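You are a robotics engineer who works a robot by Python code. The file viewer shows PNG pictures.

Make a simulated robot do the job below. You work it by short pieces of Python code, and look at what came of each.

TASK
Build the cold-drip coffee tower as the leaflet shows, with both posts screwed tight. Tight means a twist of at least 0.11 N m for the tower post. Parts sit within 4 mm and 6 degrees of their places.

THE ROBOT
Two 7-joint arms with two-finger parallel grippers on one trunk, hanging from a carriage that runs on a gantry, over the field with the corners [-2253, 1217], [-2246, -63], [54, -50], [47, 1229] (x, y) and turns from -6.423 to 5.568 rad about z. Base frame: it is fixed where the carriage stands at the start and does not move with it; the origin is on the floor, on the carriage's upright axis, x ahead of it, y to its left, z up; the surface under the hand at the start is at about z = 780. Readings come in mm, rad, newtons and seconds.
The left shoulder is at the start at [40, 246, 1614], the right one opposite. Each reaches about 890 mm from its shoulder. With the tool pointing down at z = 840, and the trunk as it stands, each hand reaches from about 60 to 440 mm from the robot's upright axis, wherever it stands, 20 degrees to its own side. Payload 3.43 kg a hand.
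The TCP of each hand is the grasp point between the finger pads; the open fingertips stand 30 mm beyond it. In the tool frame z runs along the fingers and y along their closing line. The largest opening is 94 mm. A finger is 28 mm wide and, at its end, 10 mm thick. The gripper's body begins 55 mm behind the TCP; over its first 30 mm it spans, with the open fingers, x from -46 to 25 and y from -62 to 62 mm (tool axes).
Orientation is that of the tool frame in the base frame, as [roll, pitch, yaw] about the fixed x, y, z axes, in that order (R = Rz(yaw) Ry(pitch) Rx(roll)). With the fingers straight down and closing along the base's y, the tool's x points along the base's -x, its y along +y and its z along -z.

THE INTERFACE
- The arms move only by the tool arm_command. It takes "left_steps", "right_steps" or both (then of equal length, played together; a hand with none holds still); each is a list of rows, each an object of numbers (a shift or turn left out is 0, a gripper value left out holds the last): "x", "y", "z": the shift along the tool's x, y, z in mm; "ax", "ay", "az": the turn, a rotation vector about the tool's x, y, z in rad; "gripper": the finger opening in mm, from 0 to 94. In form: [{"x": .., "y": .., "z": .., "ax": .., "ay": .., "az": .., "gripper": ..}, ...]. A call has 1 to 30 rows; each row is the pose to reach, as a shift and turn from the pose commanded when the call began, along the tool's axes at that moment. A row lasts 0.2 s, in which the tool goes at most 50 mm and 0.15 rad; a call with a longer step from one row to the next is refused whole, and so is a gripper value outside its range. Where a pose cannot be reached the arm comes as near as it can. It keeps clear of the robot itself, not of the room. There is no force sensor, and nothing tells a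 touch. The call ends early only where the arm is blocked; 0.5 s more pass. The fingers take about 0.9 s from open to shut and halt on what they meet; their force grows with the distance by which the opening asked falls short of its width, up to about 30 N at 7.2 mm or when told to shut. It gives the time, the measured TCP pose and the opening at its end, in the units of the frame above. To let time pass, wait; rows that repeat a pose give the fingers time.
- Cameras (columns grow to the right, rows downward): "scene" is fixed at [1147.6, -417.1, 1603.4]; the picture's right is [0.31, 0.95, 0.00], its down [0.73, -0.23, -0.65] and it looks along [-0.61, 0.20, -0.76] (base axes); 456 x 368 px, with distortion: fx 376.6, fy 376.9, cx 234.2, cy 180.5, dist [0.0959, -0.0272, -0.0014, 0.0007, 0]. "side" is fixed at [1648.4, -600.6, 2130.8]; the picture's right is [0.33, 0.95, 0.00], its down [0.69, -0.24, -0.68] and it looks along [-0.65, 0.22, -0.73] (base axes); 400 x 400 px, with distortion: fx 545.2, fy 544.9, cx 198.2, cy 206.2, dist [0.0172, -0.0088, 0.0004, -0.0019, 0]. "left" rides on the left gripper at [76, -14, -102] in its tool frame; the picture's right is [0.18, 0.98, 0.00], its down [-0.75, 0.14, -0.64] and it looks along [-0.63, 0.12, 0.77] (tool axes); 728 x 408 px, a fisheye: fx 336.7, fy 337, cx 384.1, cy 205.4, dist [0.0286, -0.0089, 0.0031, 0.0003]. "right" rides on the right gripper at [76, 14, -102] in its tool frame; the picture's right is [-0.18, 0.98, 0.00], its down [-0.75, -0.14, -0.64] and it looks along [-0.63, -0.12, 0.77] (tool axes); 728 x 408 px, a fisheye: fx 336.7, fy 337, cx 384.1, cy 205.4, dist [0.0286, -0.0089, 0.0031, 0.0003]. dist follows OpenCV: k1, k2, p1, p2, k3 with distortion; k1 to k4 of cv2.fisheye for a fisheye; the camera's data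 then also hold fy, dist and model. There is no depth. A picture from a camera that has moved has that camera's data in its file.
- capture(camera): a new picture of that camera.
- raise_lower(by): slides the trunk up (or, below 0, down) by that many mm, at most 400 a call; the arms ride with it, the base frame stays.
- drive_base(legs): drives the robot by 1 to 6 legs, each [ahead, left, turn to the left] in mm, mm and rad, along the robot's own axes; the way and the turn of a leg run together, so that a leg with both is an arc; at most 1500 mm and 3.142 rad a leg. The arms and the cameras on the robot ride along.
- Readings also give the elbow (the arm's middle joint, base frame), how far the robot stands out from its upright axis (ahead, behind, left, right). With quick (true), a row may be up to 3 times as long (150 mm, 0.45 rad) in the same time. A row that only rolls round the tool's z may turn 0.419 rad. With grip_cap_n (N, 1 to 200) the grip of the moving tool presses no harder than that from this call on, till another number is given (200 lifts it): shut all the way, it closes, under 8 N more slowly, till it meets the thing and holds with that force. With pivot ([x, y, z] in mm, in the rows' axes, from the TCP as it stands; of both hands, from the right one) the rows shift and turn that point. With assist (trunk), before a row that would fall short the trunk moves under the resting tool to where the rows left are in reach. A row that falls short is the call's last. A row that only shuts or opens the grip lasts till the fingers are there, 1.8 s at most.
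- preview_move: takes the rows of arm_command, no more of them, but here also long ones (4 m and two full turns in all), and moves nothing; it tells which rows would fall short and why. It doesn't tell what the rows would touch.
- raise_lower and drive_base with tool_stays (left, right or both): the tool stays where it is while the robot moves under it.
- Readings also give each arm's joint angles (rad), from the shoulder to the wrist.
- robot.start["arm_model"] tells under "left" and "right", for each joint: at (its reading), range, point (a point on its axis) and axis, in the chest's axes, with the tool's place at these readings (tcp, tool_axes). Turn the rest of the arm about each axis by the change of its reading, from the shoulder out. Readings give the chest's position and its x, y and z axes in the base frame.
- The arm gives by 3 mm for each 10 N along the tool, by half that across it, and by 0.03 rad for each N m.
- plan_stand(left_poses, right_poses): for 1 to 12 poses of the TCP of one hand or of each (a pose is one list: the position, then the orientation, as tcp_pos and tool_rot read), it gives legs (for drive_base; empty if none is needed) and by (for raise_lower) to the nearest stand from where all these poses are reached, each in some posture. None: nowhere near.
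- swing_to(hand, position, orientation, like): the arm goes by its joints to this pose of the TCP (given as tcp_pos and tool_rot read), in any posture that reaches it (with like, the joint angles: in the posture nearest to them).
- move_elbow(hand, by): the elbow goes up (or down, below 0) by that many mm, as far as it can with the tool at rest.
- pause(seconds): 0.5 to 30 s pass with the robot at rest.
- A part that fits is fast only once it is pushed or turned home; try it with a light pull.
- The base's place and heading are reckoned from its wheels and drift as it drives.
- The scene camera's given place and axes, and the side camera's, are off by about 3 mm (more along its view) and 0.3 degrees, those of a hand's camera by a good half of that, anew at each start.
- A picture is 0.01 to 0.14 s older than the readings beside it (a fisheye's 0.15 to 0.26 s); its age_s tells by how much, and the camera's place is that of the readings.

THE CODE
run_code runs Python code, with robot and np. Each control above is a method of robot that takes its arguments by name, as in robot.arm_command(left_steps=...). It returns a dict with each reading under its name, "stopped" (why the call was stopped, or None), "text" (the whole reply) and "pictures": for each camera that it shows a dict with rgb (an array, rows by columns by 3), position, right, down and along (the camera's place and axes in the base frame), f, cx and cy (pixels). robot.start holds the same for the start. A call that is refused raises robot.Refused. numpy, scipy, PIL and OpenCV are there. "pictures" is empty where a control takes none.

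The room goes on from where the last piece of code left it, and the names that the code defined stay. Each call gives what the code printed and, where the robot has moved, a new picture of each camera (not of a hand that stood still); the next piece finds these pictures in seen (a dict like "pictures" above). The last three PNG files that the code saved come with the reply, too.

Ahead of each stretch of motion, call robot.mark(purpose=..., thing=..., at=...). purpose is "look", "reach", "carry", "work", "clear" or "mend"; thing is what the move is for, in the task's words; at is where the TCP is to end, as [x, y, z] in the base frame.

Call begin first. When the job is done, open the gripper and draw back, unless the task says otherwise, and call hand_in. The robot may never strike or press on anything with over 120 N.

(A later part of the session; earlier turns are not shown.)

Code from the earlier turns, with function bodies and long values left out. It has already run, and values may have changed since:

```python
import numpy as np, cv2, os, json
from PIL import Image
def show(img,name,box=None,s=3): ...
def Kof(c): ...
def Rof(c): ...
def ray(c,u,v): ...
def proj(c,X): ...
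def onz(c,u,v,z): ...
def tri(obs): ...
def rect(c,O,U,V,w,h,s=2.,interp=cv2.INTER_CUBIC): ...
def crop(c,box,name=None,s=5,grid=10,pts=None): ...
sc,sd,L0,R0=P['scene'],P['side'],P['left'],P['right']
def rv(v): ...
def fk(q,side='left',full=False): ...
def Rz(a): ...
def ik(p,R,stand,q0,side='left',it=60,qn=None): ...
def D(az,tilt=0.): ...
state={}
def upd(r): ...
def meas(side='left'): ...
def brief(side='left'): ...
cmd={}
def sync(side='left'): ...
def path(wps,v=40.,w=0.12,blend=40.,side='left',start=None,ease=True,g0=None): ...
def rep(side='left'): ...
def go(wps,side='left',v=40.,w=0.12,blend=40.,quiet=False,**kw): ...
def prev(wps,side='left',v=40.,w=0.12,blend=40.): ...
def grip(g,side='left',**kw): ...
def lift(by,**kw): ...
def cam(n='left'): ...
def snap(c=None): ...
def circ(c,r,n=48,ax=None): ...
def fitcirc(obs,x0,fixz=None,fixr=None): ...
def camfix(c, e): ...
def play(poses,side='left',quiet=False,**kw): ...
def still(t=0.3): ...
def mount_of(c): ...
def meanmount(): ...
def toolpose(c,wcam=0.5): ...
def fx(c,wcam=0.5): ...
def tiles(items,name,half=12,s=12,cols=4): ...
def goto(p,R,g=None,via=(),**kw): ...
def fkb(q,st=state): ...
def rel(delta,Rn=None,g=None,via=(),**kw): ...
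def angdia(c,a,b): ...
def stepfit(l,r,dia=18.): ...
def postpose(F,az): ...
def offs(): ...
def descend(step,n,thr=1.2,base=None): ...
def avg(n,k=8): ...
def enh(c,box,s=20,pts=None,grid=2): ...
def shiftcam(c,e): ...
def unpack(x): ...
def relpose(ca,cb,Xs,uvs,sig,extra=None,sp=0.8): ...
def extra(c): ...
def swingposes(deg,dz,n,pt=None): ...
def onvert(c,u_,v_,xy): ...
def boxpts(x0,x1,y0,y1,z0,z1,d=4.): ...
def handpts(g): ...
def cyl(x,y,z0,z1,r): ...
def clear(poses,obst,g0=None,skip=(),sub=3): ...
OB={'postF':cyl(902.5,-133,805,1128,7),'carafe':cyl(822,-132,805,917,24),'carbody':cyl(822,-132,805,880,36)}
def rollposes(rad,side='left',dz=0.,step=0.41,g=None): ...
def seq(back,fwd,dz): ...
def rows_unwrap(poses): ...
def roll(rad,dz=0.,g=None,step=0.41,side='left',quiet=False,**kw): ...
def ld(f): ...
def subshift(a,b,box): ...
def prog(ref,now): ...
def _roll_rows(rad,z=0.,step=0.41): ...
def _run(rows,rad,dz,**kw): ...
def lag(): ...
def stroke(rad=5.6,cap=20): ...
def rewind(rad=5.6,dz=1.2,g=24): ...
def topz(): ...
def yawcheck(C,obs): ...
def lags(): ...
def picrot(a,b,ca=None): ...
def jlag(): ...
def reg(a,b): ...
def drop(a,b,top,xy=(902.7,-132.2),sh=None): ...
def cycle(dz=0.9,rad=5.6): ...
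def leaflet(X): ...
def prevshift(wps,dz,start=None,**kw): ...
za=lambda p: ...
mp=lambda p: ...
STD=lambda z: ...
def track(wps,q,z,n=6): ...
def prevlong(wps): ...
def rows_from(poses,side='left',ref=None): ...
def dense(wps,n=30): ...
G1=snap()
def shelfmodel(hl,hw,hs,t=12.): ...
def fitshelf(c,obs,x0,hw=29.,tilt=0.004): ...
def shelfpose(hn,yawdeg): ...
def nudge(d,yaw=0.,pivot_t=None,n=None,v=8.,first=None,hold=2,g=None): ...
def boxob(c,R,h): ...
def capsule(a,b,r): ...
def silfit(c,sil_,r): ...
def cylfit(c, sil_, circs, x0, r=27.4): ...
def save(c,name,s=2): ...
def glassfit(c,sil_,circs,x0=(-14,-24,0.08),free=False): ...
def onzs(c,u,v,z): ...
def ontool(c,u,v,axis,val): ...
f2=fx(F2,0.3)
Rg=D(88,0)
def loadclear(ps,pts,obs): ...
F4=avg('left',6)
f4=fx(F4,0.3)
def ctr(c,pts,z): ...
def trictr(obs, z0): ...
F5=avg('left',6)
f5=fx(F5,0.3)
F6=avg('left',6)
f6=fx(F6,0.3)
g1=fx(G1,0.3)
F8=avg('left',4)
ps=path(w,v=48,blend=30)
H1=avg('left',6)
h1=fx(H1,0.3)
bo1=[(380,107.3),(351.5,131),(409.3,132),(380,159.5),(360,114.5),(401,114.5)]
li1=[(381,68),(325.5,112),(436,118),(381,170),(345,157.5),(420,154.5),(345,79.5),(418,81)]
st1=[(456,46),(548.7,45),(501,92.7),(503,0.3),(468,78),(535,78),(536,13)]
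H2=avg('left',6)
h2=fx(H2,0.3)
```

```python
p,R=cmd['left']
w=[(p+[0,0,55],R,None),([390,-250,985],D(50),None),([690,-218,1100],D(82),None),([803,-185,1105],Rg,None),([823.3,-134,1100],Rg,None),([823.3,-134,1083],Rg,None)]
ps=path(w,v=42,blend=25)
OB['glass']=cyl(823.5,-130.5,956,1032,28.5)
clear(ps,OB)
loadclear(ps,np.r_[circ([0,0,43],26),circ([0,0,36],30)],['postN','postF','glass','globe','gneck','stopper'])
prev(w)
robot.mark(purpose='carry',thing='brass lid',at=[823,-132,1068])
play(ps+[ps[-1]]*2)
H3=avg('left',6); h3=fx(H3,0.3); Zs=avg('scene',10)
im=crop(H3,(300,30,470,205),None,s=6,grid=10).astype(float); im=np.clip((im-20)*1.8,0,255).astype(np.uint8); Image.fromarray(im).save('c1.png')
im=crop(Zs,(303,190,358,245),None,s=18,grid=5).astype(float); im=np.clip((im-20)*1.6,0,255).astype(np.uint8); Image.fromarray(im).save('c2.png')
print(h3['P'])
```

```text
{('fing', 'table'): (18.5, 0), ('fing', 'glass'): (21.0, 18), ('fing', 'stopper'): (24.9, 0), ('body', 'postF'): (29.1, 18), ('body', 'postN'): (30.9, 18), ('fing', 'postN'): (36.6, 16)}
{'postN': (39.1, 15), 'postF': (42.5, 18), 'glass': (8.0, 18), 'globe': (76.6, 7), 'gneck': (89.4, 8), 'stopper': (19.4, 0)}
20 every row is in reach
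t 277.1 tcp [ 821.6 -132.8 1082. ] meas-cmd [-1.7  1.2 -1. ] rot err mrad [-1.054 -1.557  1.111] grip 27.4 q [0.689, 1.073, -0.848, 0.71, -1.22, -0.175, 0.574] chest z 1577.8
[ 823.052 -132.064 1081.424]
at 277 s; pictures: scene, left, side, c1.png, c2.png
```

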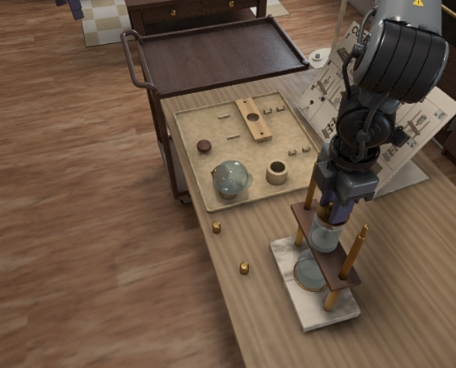

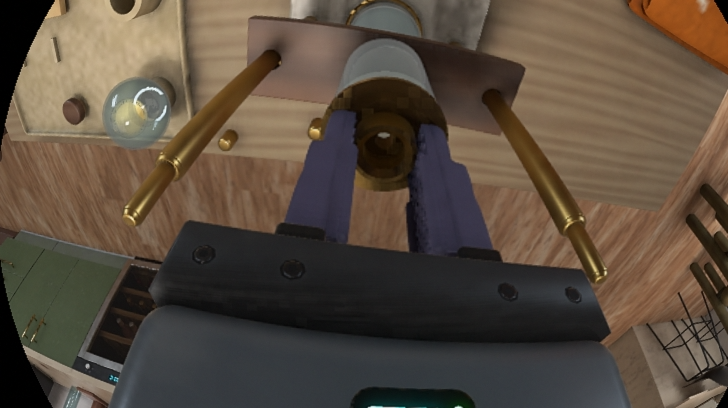

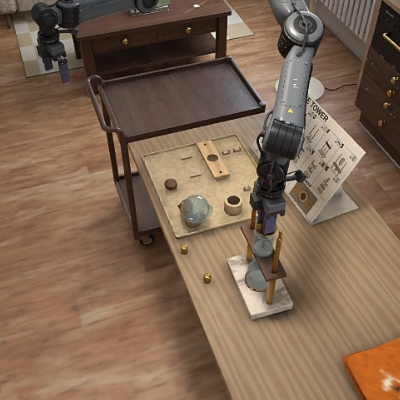

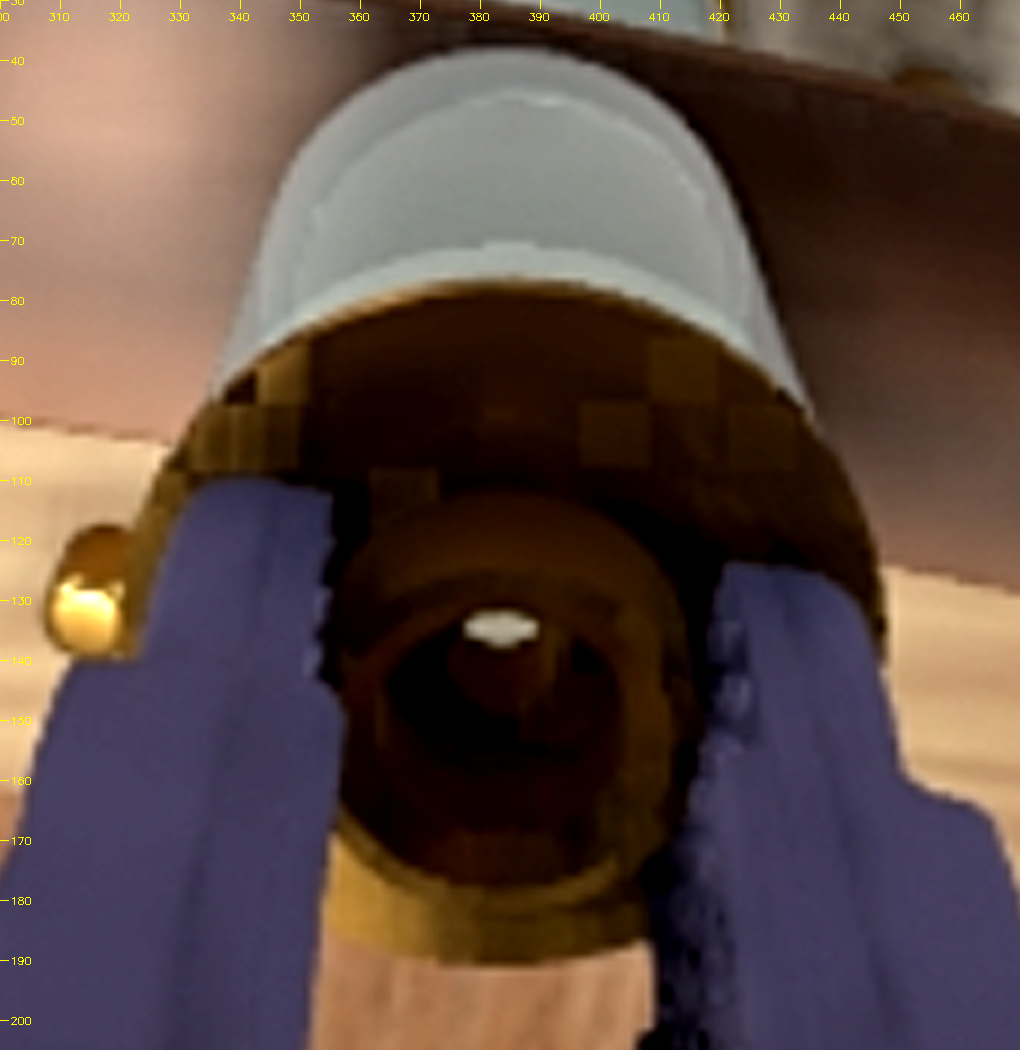

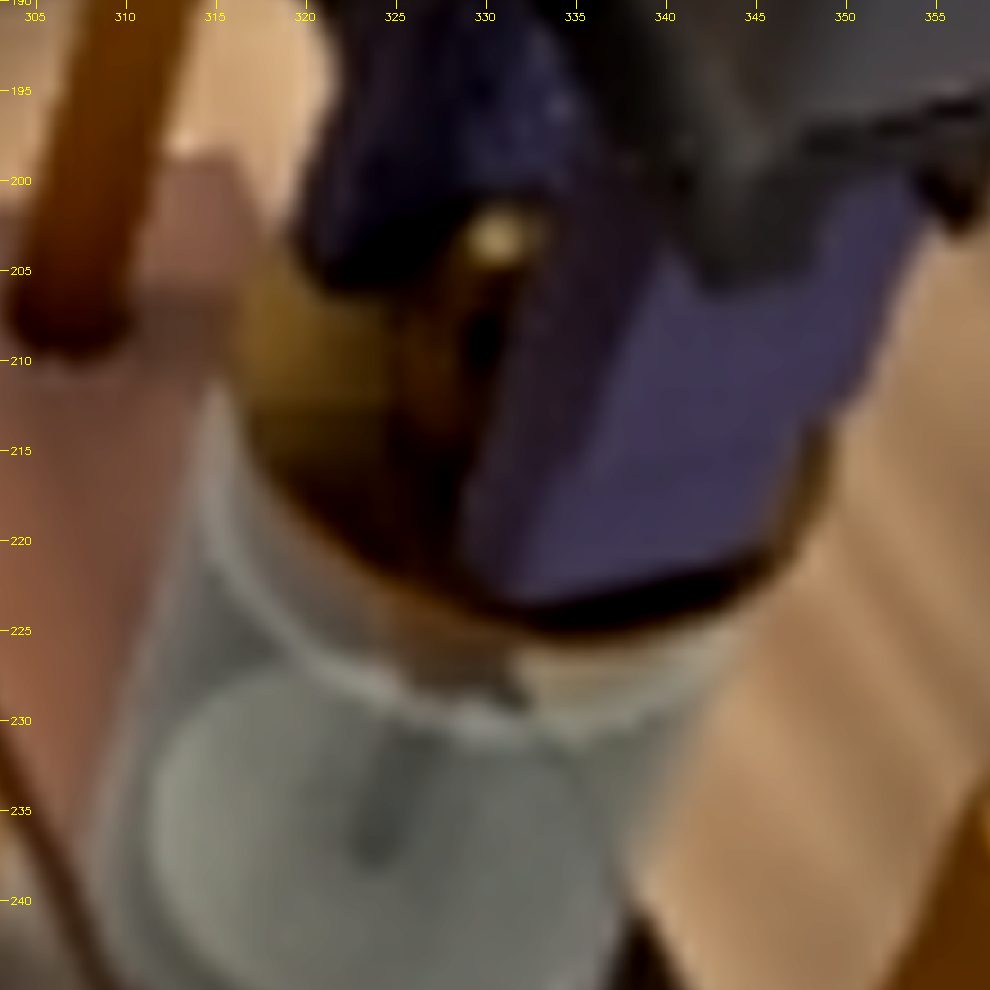

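```python
lidH=[(384,76.5),(319,135),(448,134),(383,191),(335,96),(435,99.5),(358,82),(412,83)]
lidS=[(315.5,210),(317,216),(324,222.3),(335,225),(345,222),(349.3,214),(318,204)]
print(ctr(h3,lidH,1047.3))
print(fitcirc([(h3,[(385,70.5),(360,76),(410,77),(346,85),(422,86)])],[823,-130,1031,28.2],fixz=1031,fixr=28.25))
print('bottom',fitcirc([(h3,[(385,37.6),(365,42.5),(405,43),(352,53),(417,53)])],[823,-130,956,28.2],fixz=956,fixr=28.25))
print(trictr([(h3,lidH),(sc,lidS)],1047))
```

```text
(array([ 823.193, -131.399, 1047.3  ,   29.962]), 0.14054536838871978)
(array([ 823.364, -132.27 , 1031.   ,   28.25 ]), 0.28240603376302675)
bottom (array([ 824.01 , -131.939,  956.   ,   28.25 ]), 0.05482508089118779)
   [ 823.218 -131.563 1047.      30.028] 0.14
   [ 823.561 -128.04  1047.      29.127] 0.55
(array([ 823.883, -129.649, 1049.276]), [1.1, 1.1])
at 277 s; pictures: none, as the robot has not moved
```

```python
b=offs()[2]
nudge([0.3,-1.1,-10],first=-3,v=4,hold=0)
print(descend(1.8,5,thr=1.8,base=b))
H4=avg('left',6); h4=fx(H4,0.3); Zs=avg('scene',10)
im=crop(H4,(300,30,470,205),None,s=6,grid=10).astype(float); im=np.clip((im-20)*1.8,0,255).astype(np.uint8); Image.fromarray(im).save('c1.png')
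im=crop(Zs,(303,190,358,245),None,s=18,grid=5).astype(float); im=np.clip((im-20)*1.6,0,255).astype(np.uint8); Image.fromarray(im).save('c2.png')
print(h4['P'])
```

```text
t 278.5 tcp [ 822.3 -133.6 1071.6] meas-cmd [-1.3  1.5 -1.4] rot err mrad [-1.054 -1.557  1.111] grip 27.4 q [0.702, 1.044, -0.862, 0.656, -1.201, -0.171, 0.545] chest z 1577.8
z 1069.0 off [-2.   1.8 -2.2] rot [-1.054 -1.557  1.111]
z 1067.8 off [ 0.4  1.3 -1.6] rot [-1.054 -1.557  1.111]
z 1066.5 off [-0.6  0.6 -1.1] rot [-1.056 -1.556 -0.889]
z 1065.2 off [-0.3  2.  -0.6] rot [-1.054 -1.557  1.111]
z 1065.2 off [0.2 1.8 1.2] rot [-1.054 -1.557  1.111]
True
[ 824.628 -134.576 1066.792]
at 281 s; pictures: scene, left, side, c1.png, c2.png
```

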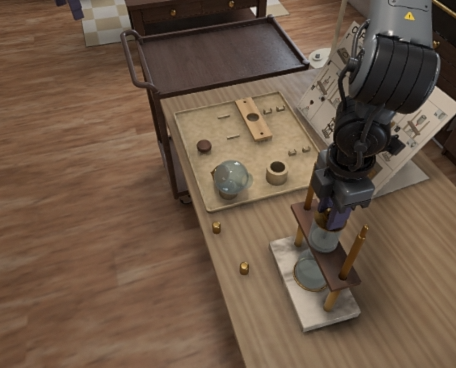

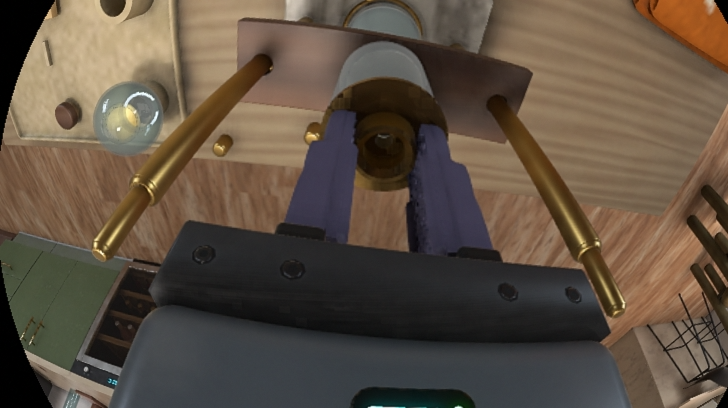

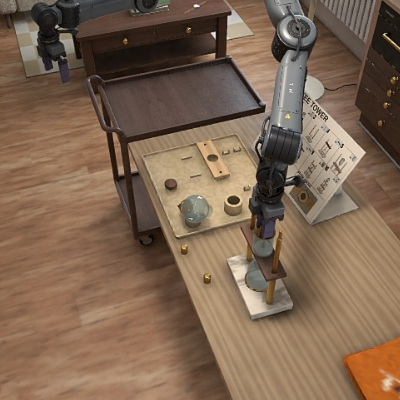

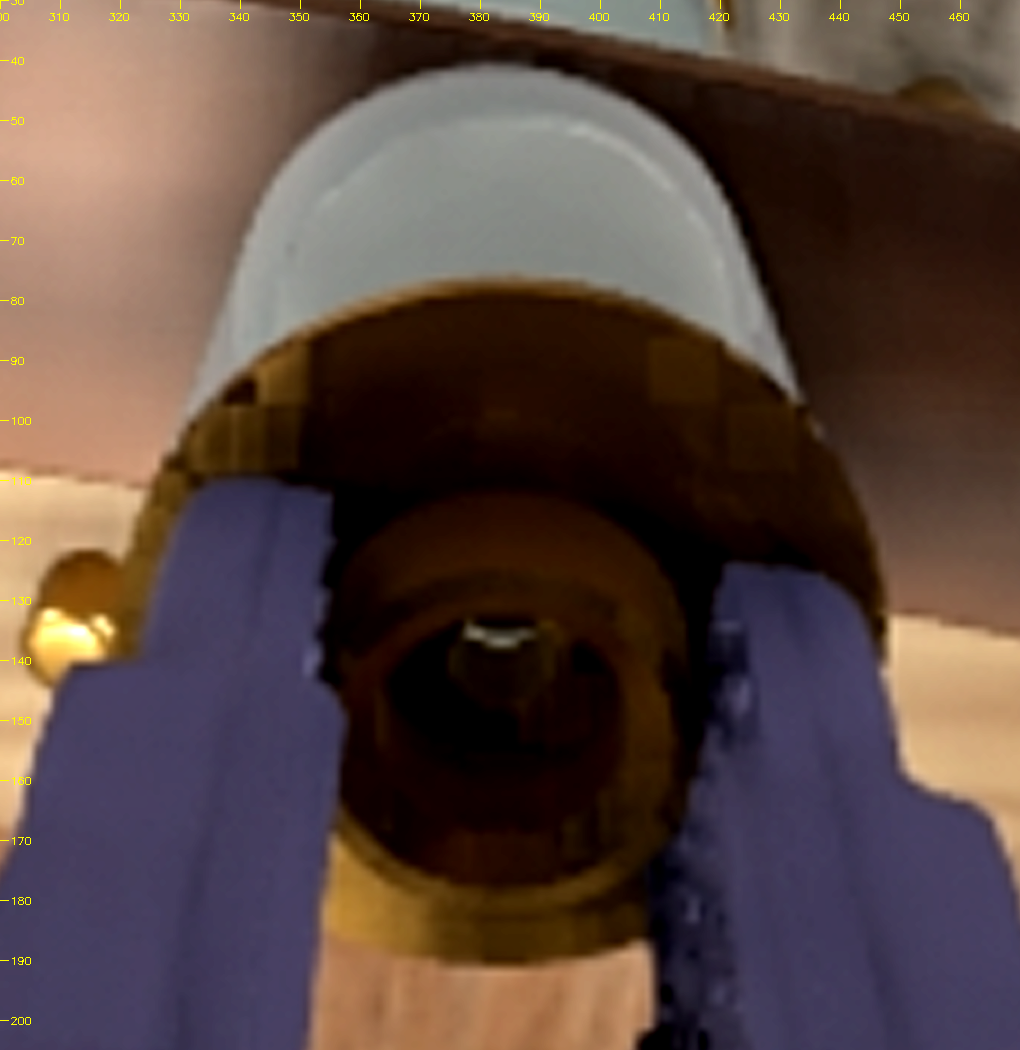

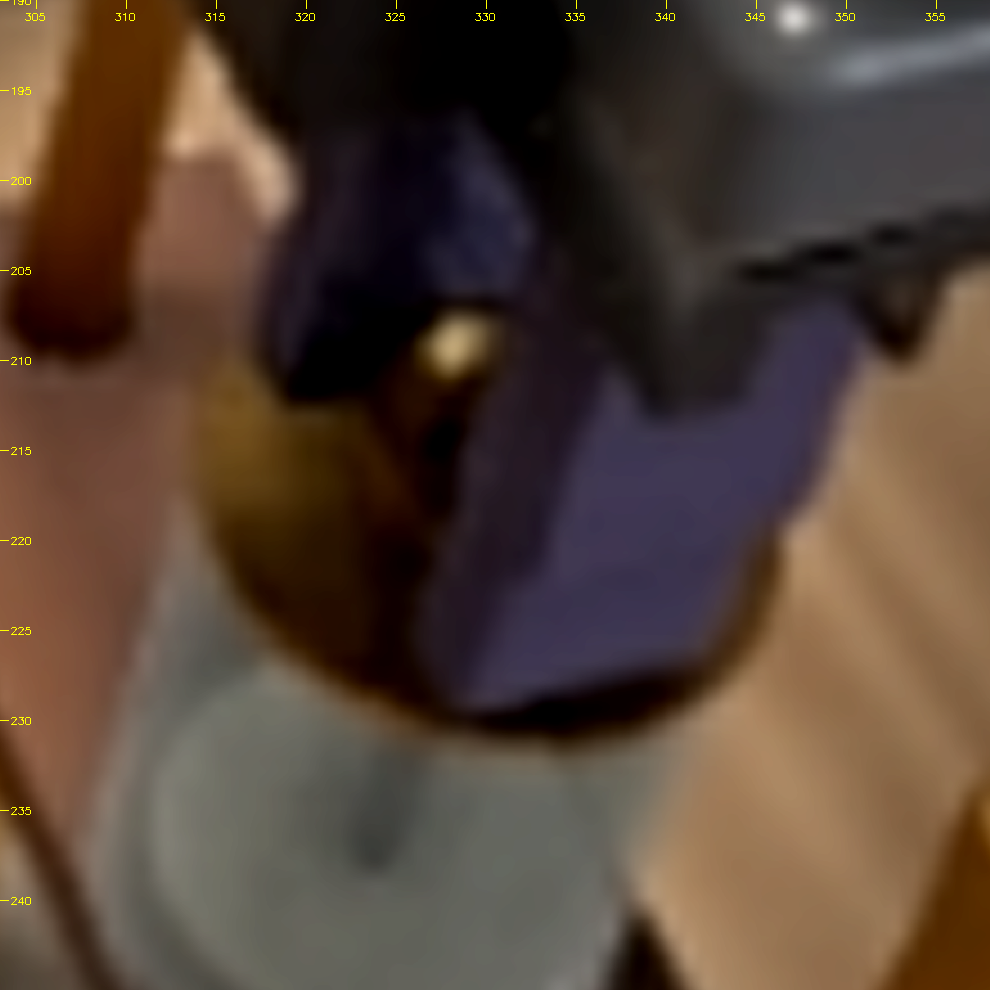

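```python
Zs=avg('scene',10)
crop(Zs,(225,90,285,150),'c1.png',s=16,grid=5)
crop(G1,(100,0,310,145),'c2.png',s=6,grid=10)
f8=fx(F8,0.3)
tiles([(F4,180,157),(F4,558,211),(F5,173,161),(F5,572,218),(F6,156,180),(F6,580,237),(F8,152,186),(F8,582,243),(H3,131,216),(H3,599,275),(H4,102,252),(H4,617,308)],'c3.png',half=14,s=10,cols=4)
q0=np.array(state['left_joint angles']); zc=state['chest position'][2]
for az in (180,0):
    print(az); track([cmd['left'],([823,-134,1110],Rg),([800,-60,1130],D(88 )),([500,-70,1000],D(88+(az-88)*0.5)),([267+(25 if az==0 else -25),-71,825],D(az)),([500,-70,1100],D(180 if az==180 else 90)),([799,-129,1160],D(178)),([799,-129,1125],D(178))],q0,zc)
```

```text
180
[ 824. -135. 1064.] [0.81, 1.05, -1.15, 0.66, -1.13, -0.01, 0.64] 0.0 0.0 [ 605.475    1.837 1453.581]
[ 823 -134 1110] [0.99, 1.19, -1.43, 0.9, -1.12, 0.08, 0.82] 0.0 0.0 [ 619.893   27.853 1497.229]
[ 800  -60 1130] [0.8, 1.46, -1.33, 1.24, -1.05, 0.09, 0.91] 0.0 0.0 [ 615.465  109.51  1535.534]
[ 500  -70 1000] [0.17, 1.3, -1.15, 1.9, -0.67, -0.53, 2.17] 0.0 0.0 [ 593.344  124.559 1464.45 ]
[242 -71 825] [-0.43, 0.36, -0.7, 1.42, 0.04, -0.86, 1.89] 0.0 0.0 [ 333.198  166.717 1273.091]
[ 500  -70 1100] [-0.64, 1.08, 0.11, 2.16, -1.3, -0.64, 2.98] 0.0 0.035 [ 534.122  208.733 1432.94 ]
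[ 799 -129 1160] [0.72, 1.31, -0.95, 1.15, -1.3, -0.09, 2.44] 0.0 0.0 [ 617.783   75.362 1506.588]
[ 799 -129 1125] [0.75, 1.27, -1.07, 1.09, -1.21, -0.06, 2.43] 0.0 0.0 [ 616.879   63.878 1495.606]
0
[ 824. -135. 1064.] [0.81, 1.05, -1.15, 0.66, -1.13, -0.01, 0.64] 0.0 0.0 [ 605.475    1.837 1453.581]
[ 823 -134 1110] [0.99, 1.19, -1.43, 0.9, -1.12, 0.08, 0.82] 0.0 0.0 [ 619.893   27.853 1497.229]
[ 800  -60 1130] [0.8, 1.46, -1.33, 1.24, -1.05, 0.09, 0.91] 0.0 0.0 [ 615.465  109.51  1535.534]
[ 500  -70 1000] [0.28, 1.31, -1.29, 1.9, -0.65, -0.52, 0.62] 0.0 0.0 [ 597.409  117.31  1469.192]
[292 -71 825] [0.04, 0.66, -1.36, 1.42, -0.24, -0.76, -0.43] 0.0 0.0 [ 465.493   80.69  1292.741]
[ 500  -70 1100] [-0.08, 1.51, -0.75, 2.19, -0.87, -0.5, 1.6] 0.0 0.0 [ 604.228  143.262 1533.743]
[ 799 -129 1160] [0.75, 1.32, -0.99, 1.16, -1.29, -0.08, 2.45] 0.0 0.0 [ 618.327   75.036 1508.888]
[ 799 -129 1125] [0.75, 1.27, -1.08, 1.09, -1.2, -0.05, 2.43] 0.0 0.0 [ 617.038   63.751 1496.179]
at 281 s; pictures: c1.png, c2.png, c3.png
```

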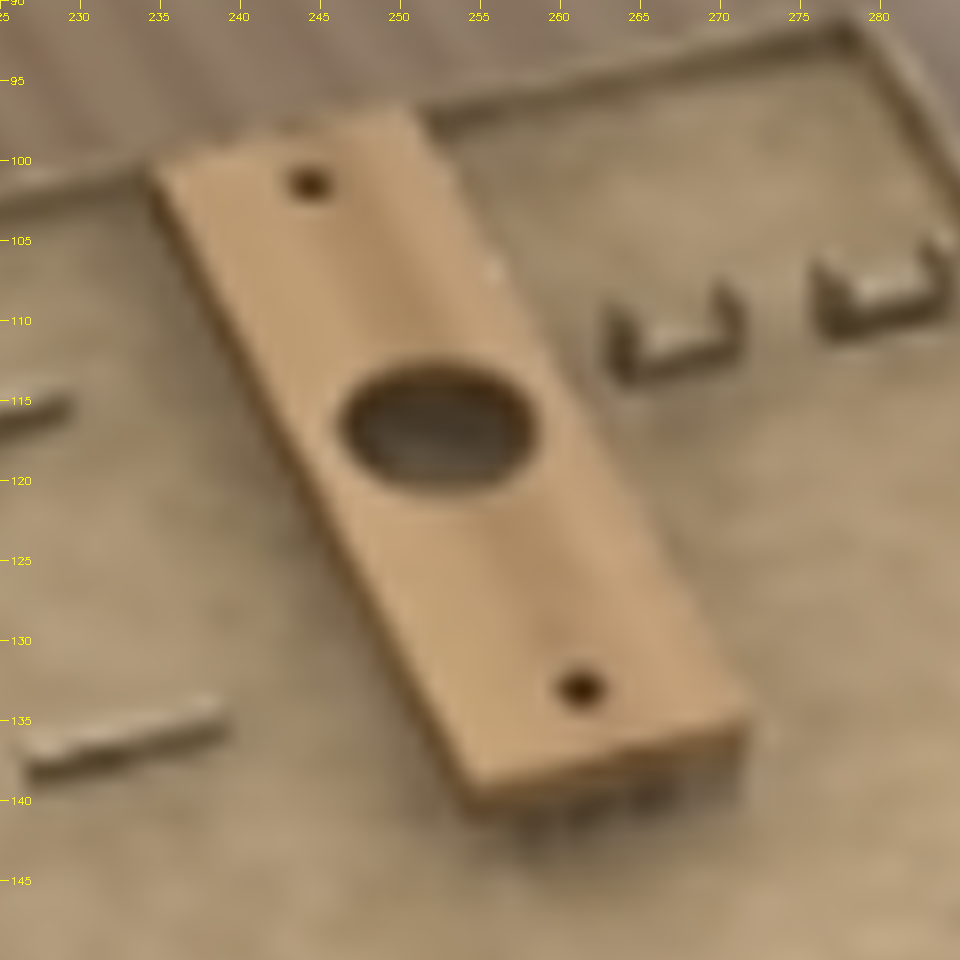

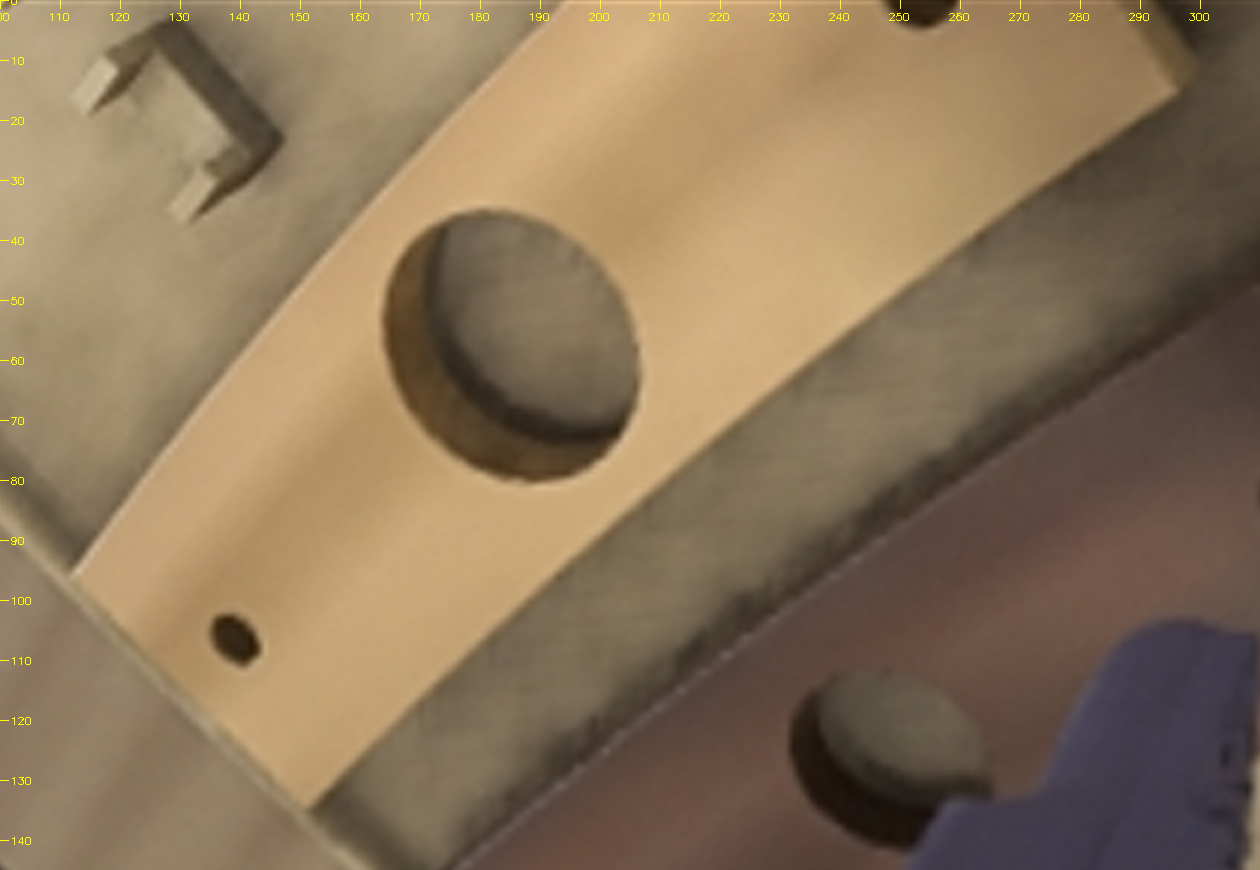

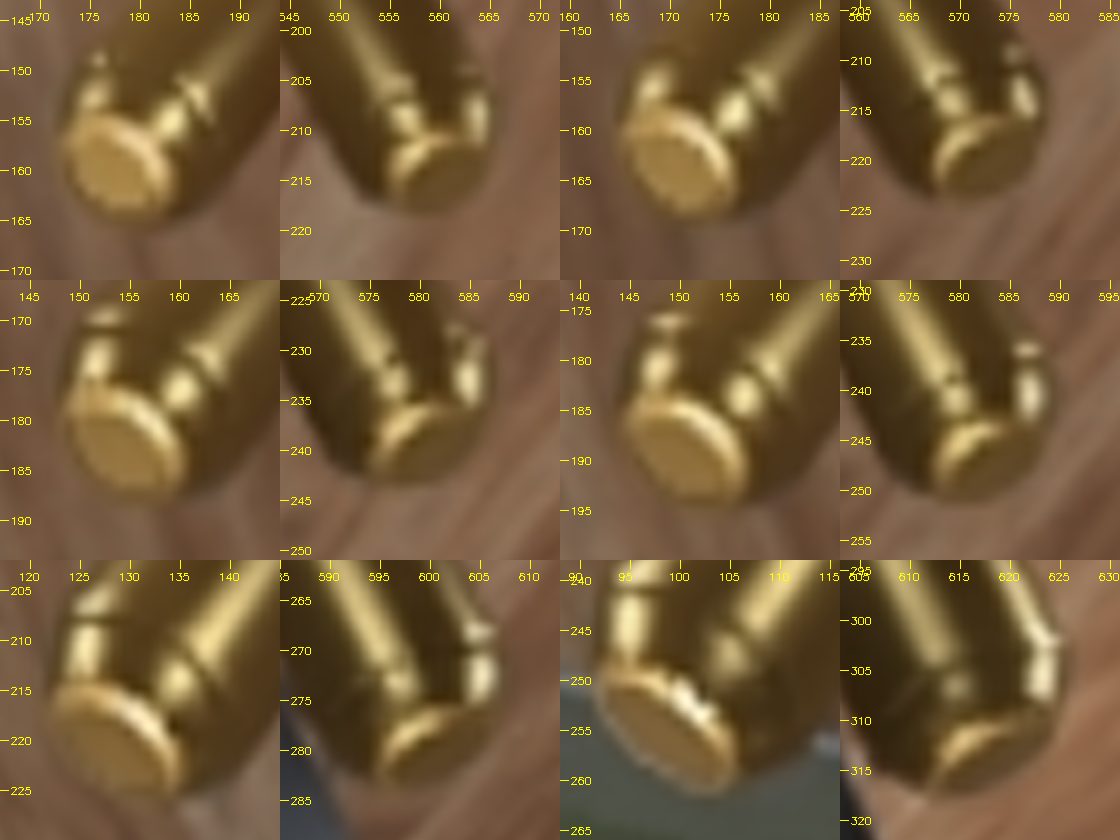

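```python
oN=[(f4,178,159.6),(f5,171,163.3),(f6,154.7,182.5),(f8,151,189),(h3,129,219.6),(h4,98.6,254.8)]
oF=[(f4,560,214.3),(f5,572.6,219.6),(f6,580.5,239.3),(f8,582.7,247),(h3,600.4,279.4),(h4,618,313)]
tN=tri(oN); tF=tri(oF); print(tN,tF)
for a,b_ in zip(oN,oF):
    A=onz(*a,1120.5); B=onz(*b_,1120.5); print(A,B,np.linalg.norm(B-A).round(2),np.degrees(np.arctan2(*(B-A)[1::-1])).round(2))
print('scene',onz(sc,320,152.3,1120.5),onz(sc,365.8,225.7,1120.5))
A=tri([(g1,139.2,106.4),(sc,244.4,101.5),(h1,56,54)]); Cc=tri([(g1,185.3,57.6),(sc,252.4,116.7)]); print(A,Cc)
for c,uv in [(sc,(244.4,101.5)),(sc,(252.4,116.7)),(sc,(261.3,133)),(g1,(139.2,106.4)),(g1,(185.3,57.6)),(g1,(253.5,-1.5)),(g1,(112,95.5)),(g1,(152,135)),(g1,(296.5,15)),(h1,(56,54))]: print(onz(c,*uv,805))
```

```text
(array([ 744.368, -124.003, 1124.105]), [1.0, 0.8, 0.6, 1.9, 1.0, 1.7]) (array([ 898.357, -128.501, 1124.714]), [0.7, 1.1, 1.1, 0.6, 0.5, 0.6])
[ 742.106 -125.38  1120.5  ] [ 902.751 -131.407 1120.5  ] 160.76 -2.15
[ 741.462 -127.701 1120.5  ] [ 903.824 -133.002 1120.5  ] 162.45 -1.87
[ 741.551 -126.305 1120.5  ] [ 901.523 -131.263 1120.5  ] 160.05 -1.78
[ 738.825 -127.387 1120.5  ] [ 902.407 -132.606 1120.5  ] 163.67 -1.83
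[ 741.79  -127.166 1120.5  ] [ 904.06  -132.839 1120.5  ] 162.37 -2.0
[ 739.435 -131.058 1120.5  ] [ 907.619 -136.352 1120.5  ] 168.27 -1.8
scene [ 743.381 -126.548 1120.5  ] [ 904.778 -130.675 1120.5  ]
(array([191.109, -72.753, 808.476]), [0.7, 1.0, 0.3]) (array([269.414, -72.436, 806.359]), [0.8, 0.8])
[185.809 -71.735 805.   ]
[266.911 -72.074 805.   ]
[347.685 -71.536 805.   ]
[187.971 -72.259 805.   ]
[269.208 -72.009 805.   ]
[348.406 -72.109 805.   ]
[170.617 -43.428 805.   ]
[ 170.651 -101.938  805.   ]
[ 366.613 -100.335  805.   ]
[188.    -69.595 805.   ]
at 281 s; pictures: none, as the robot has not moved
```

```python
print([onz(sc,*uv,784).round(1) for uv in [(263.3,114.3),(271.5,112.5),(276,111.5)]])
print([onz(g1,*uv,z).round(1) for uv,z in [((147,23),784),((127,4),784),((131,35),800),((114,16),800)]])
OB['cradle']=boxob([262,-10,792],np.eye(3),[10,18,9])
OB['glass']=cyl(823.5,-130.5,956,1047,30)
p,R=cmd['left']
Rs_=D(180,0)
w=[(p+[0,0,35],R,40),([815,-70,1120],D(92),50),([690,-50,1100],D(110),72),([300,-72,890],D(172),72),([243.5,-73,862],Rs_,72),([243.5,-73,848],Rs_,72)]
ps=path(w,v=46,blend=30); clear(ps,OB,g0=40); prev(w+[([243.5,-73,826],Rs_,72)])
Rt_=D(178.1,0)
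w2=[([243.5,-73,890],Rs_,None),([400,-90,1060],D(170),None),([620,-120,1175],D(170),None),([797.5,-130,1175],Rt_,None),([797.5,-130,1124],Rt_,None)]
prevlong([(x[0],x[1]) for x in w]+[([243.5,-73,826],Rs_)]+[(x[0],x[1]) for x in w2])
```

```text
[array([243.6, -24.5, 784. ]), array([243.5,   4.8, 784. ]), array([243.4,  20.9, 784. ])]
[array([246.2, -22.7, 784. ]), array([243.3,   4.4, 784. ]), array([237.6, -21.5, 800. ]), array([237.4,   2.6, 800. ])]
{('fing', 'glass'): (-7.0, 0), ('fing', 'cradle'): (17.0, 17), ('body', 'postF'): (24.2, 0), ('body', 'postN'): (26.9, 0), ('fing', 'postN'): (27.3, 2), ('fing', 'postF'): (31.2, 1)}
21 every row is in reach
every row is in reach
at 281 s; pictures: scene, side
```

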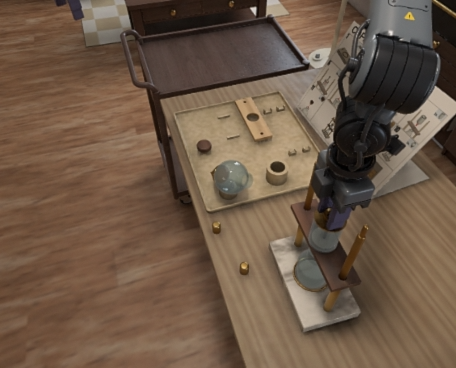

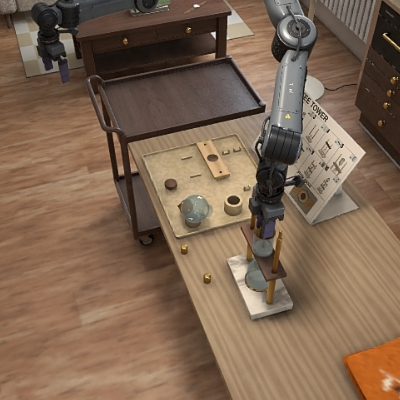

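```python
print(tri([(g1,131,35),(sc,263.4,109)]),tri([(g1,114,16),(sc,270.4,108)]))
OB['cradle']=boxob([242,-10,791],np.eye(3),[6,15,9])
robot.mark(purpose='clear',thing='brass lid',at=[823,-134,1100])
play([(p+[0,0,2],R,None),(p+[0,0,2.5],R,38),(p+[0,0,2.5],R,38)],grip_cap_n=200)
assert state['left_gripper_width']>34
robot.mark(purpose='reach',thing='light shelf',at=[243.5,-73,826])
w=[(p+[0,0,38],R,38),([815,-70,1120],D(92),50),([690,-50,1100],D(110),70),([300,-73,890],D(172),70),([243.5,-74.5,862],Rs_,70),([243.5,-74.5,849],Rs_,70)]
ps=path(w,v=46,blend=22); clear(ps,OB,g0=38)
play(ps+[ps[-1]]*2)
S1=avg('left',6); s1=fx(S1,0.3); Zs=avg('scene',10)
crop(S1,(180,0,600,270),'c1.png',s=3,grid=20); crop(Zs,(295,185,365,262),'c2.png',s=12,grid=10)
print(s1['P'])
```

```text
(array([235.752, -21.582, 798.803]), [0.7, 0.7]) (array([231.851,   4.596, 793.923]), [0.1, 0.1])
t 282.1 tcp [ 823.8 -133.3 1065.1] meas-cmd [ 0.2  1.8 -1.4] rot err mrad [ 0.985 -0.441  1.11 ] grip 38.2 q [0.714, 1.021, -0.873, 0.613, -1.19, -0.166, 0.522] chest z 1577.8
{('fing', 'glass'): (-4.5, 0), ('fing', 'cradle'): (19.3, 17), ('body', 'postF'): (24.6, 0), ('body', 'postN'): (27.3, 0), ('fing', 'postN'): (27.9, 2), ('fing', 'postF'): (31.1, 1)}
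t 286.5 tcp [244.  -74.5 845.9] meas-cmd [ 0.5  0.  -3.1] rot err mrad [ 1.602 -4.997  3.597] grip 70.2 q [-0.152, 0.59, -1.147, 1.51, -0.14, -0.908, 2.482] chest z 1577.5
[244.807 -72.318 845.584]
at 287 s; pictures: scene, left, side, c1.png, c2.png
```

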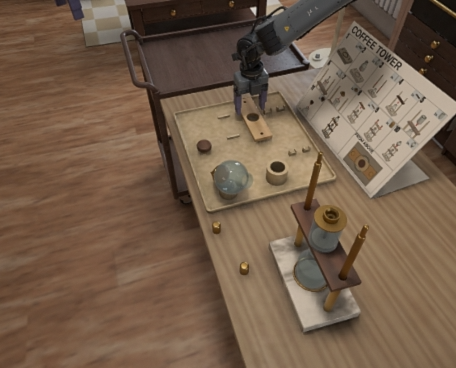

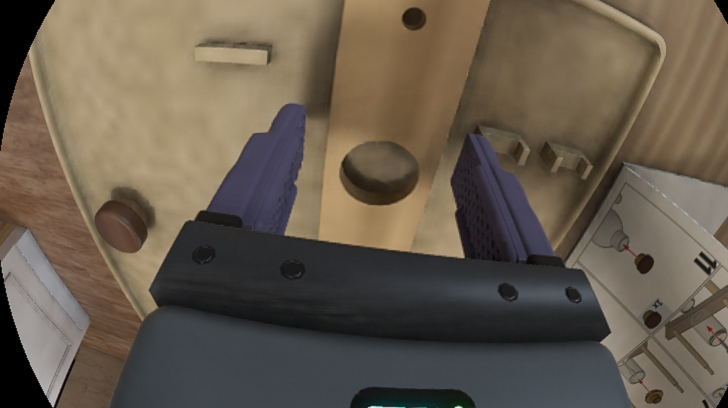

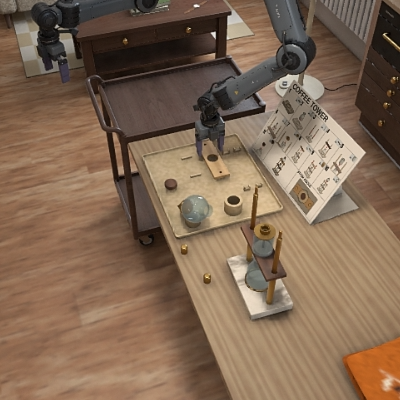

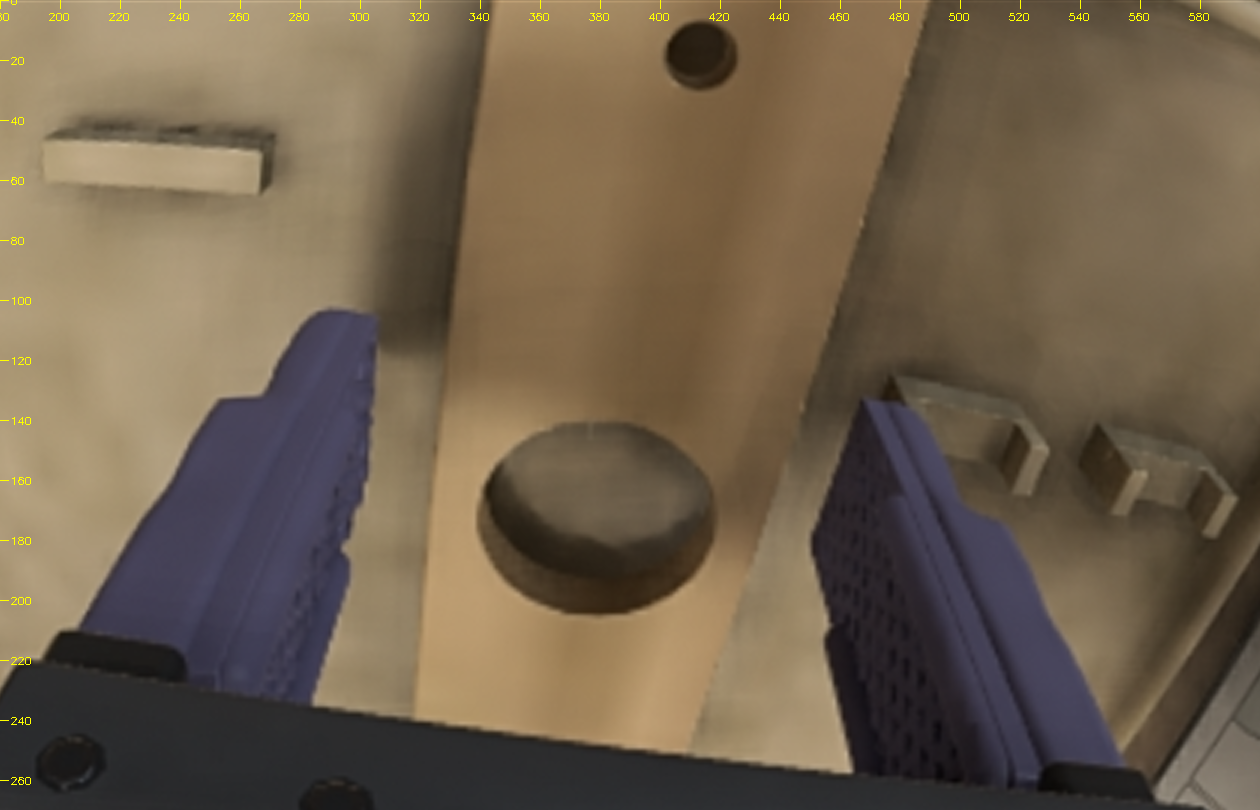

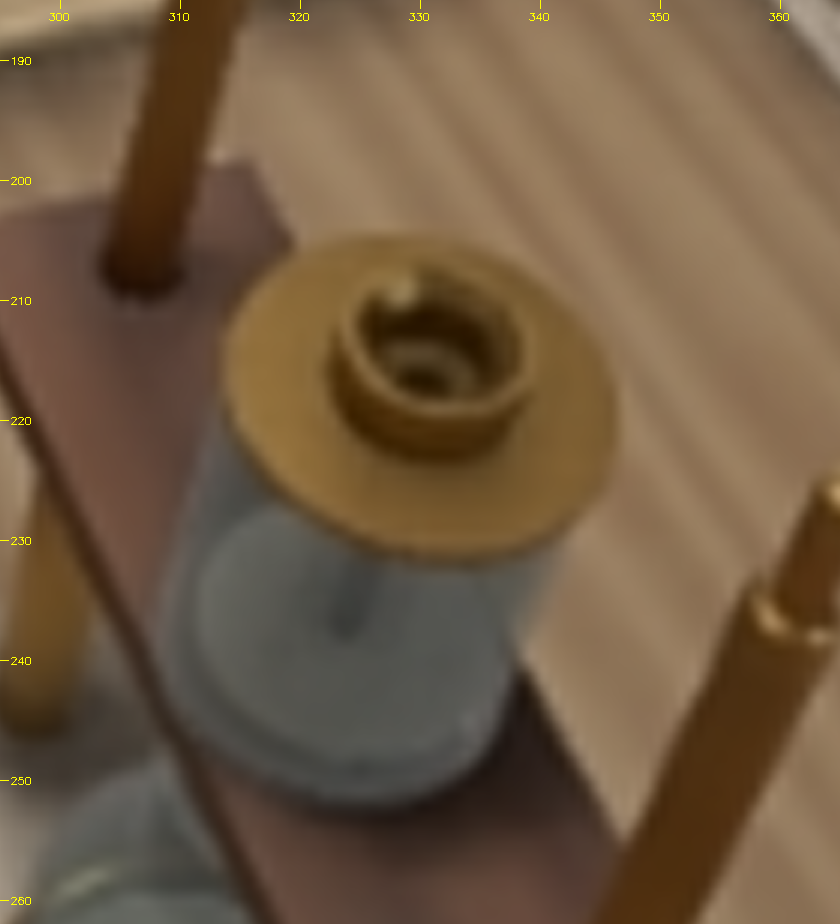

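```python
def edgepts(c,p0,p1,n=12,half=5):
    # subpixel strongest gradient across the segment p0-p1 (pixels)
    from scipy.ndimage import map_coordinates,gaussian_filter
    im=c['rgb'].astype(float); p0=np.array(p0,float); p1=np.array(p1,float); t=(p1-p0)/np.linalg.norm(p1-p0); nn=np.array([-t[1],t[0]]); out=[]
    s=np.arange(-half,half+.01,0.25)
    for a in np.linspace(0,1,n):
        q=p0+a*(p1-p0); pr=0
        pr=np.mean([[map_coordinates(im[...,k],[(q+b*t)[1]+s*nn[1],(q+b*t)[0]+s*nn[0]],order=1) for k in range(3)] for b in (-2,-1,0,1,2)],0)
        g=np.linalg.norm(np.gradient(gaussian_filter(pr,(0,2)),axis=1),axis=0); i=np.argmax(g[3:-3])+3
        w_=g[i-3:i+4]**2; out.append(q+nn*(s[i-3:i+4]@w_/w_.sum()))
    return np.array(out)
eL=np.r_[edgepts(s1,(344,4),(328,130),8),edgepts(s1,(328,130),(318.5,232),8)]; eR=np.r_[edgepts(s1,(489,4),(448,135),8),edgepts(s1,(440,162),(411,246),8)]
for z in (804,806):
    A=np.array([onz(s1,*u,z) for u in eL]); B=np.array([onz(s1,*u,z) for u in eR])
    a=np.polyfit(A[:,0]-245,A[:,1],1); b_=np.polyfit(B[:,0]-245,B[:,1],1); print(z,a,b_,b_[1]-a[1],np.std(A[:,1]-np.polyval(a,A[:,0]-245)),np.std(B[:,1]-np.polyval(b_,B[:,0]-245)))
    print(fitcirc([(s1,[(339,172),(419,172),(379,140),(379,204.5),(351,149),(408,149),(351,195),(407,195)])],[268,-72,z,20],fixz=z),fitcirc([(s1,[(401.7,18),(425.7,18),(413.7,6.5),(413.7,30)])],[188,-72,z,4],fixz=z))
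print('cradle',onz(s1,477,124.5,784),onz(s1,520,134,784),onz(s1,478,125,788))
print(s1['R'])
```

```text
804 [  0.005 -98.756] [  0.002 -41.26 ] 57.49637146301383 0.20780079083552455 0.1935169782774962
(array([269.083, -69.879, 804.   ,  20.686]), 0.20787645183584946) (array([189.038, -70.144, 804.   ,   4.971]), 0.05575030958404704)
806 [  0.005 -98.576] [  0.002 -41.883] 56.69270024557955 0.2049076484575885 0.1908227047453632
(array([267.699, -70.106, 806.   ,  20.398]), 0.2049822560560055) (array([188.769, -70.367, 806.   ,   4.902]), 0.05497411686143675)
cradle [239.534 -20.96  784.   ] [239.122   6.175 784.   ] [237.985 -21.911 788.   ]
[[-1.    -0.004  0.004]
 [-0.004  1.     0.001]
 [-0.004  0.    -1.   ]]
at 287 s; pictures: none, as the robot has not moved
```

```python
nudge([0,0.8,-22],v=12,hold=0)
p,R=cmd['left']
play([(p+[0,0.8,0],R,62)],quiet=True)
grip(0)
S2=avg('left',6); s2=fx(S2,0.3)
crop(S2,(250,0,540,270),'c1.png',s=4,grid=20)
print(s2['P'])
```

```text
t 287.6 tcp [244.  -73.3 823.5] meas-cmd [ 0.5  0.4 -3.5] rot err mrad [ 1.597 -4.999  1.597] grip 70.2 q [-0.127, 0.552, -1.173, 1.415, -0.124, -0.855, 2.477] chest z 1576.9
t 289.3 tcp [243.1 -71.6 823.8] meas-cmd [-0.4  1.3 -3.2] rot err mrad [ 1.597 -4.999  1.597] grip 57.5 q [-0.129, 0.552, -1.176, 1.412, -0.119, -0.852, 2.475] chest z 1576.9
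[242.151 -70.402 823.891]
at 289 s; pictures: scene, left, side, c1.png
```

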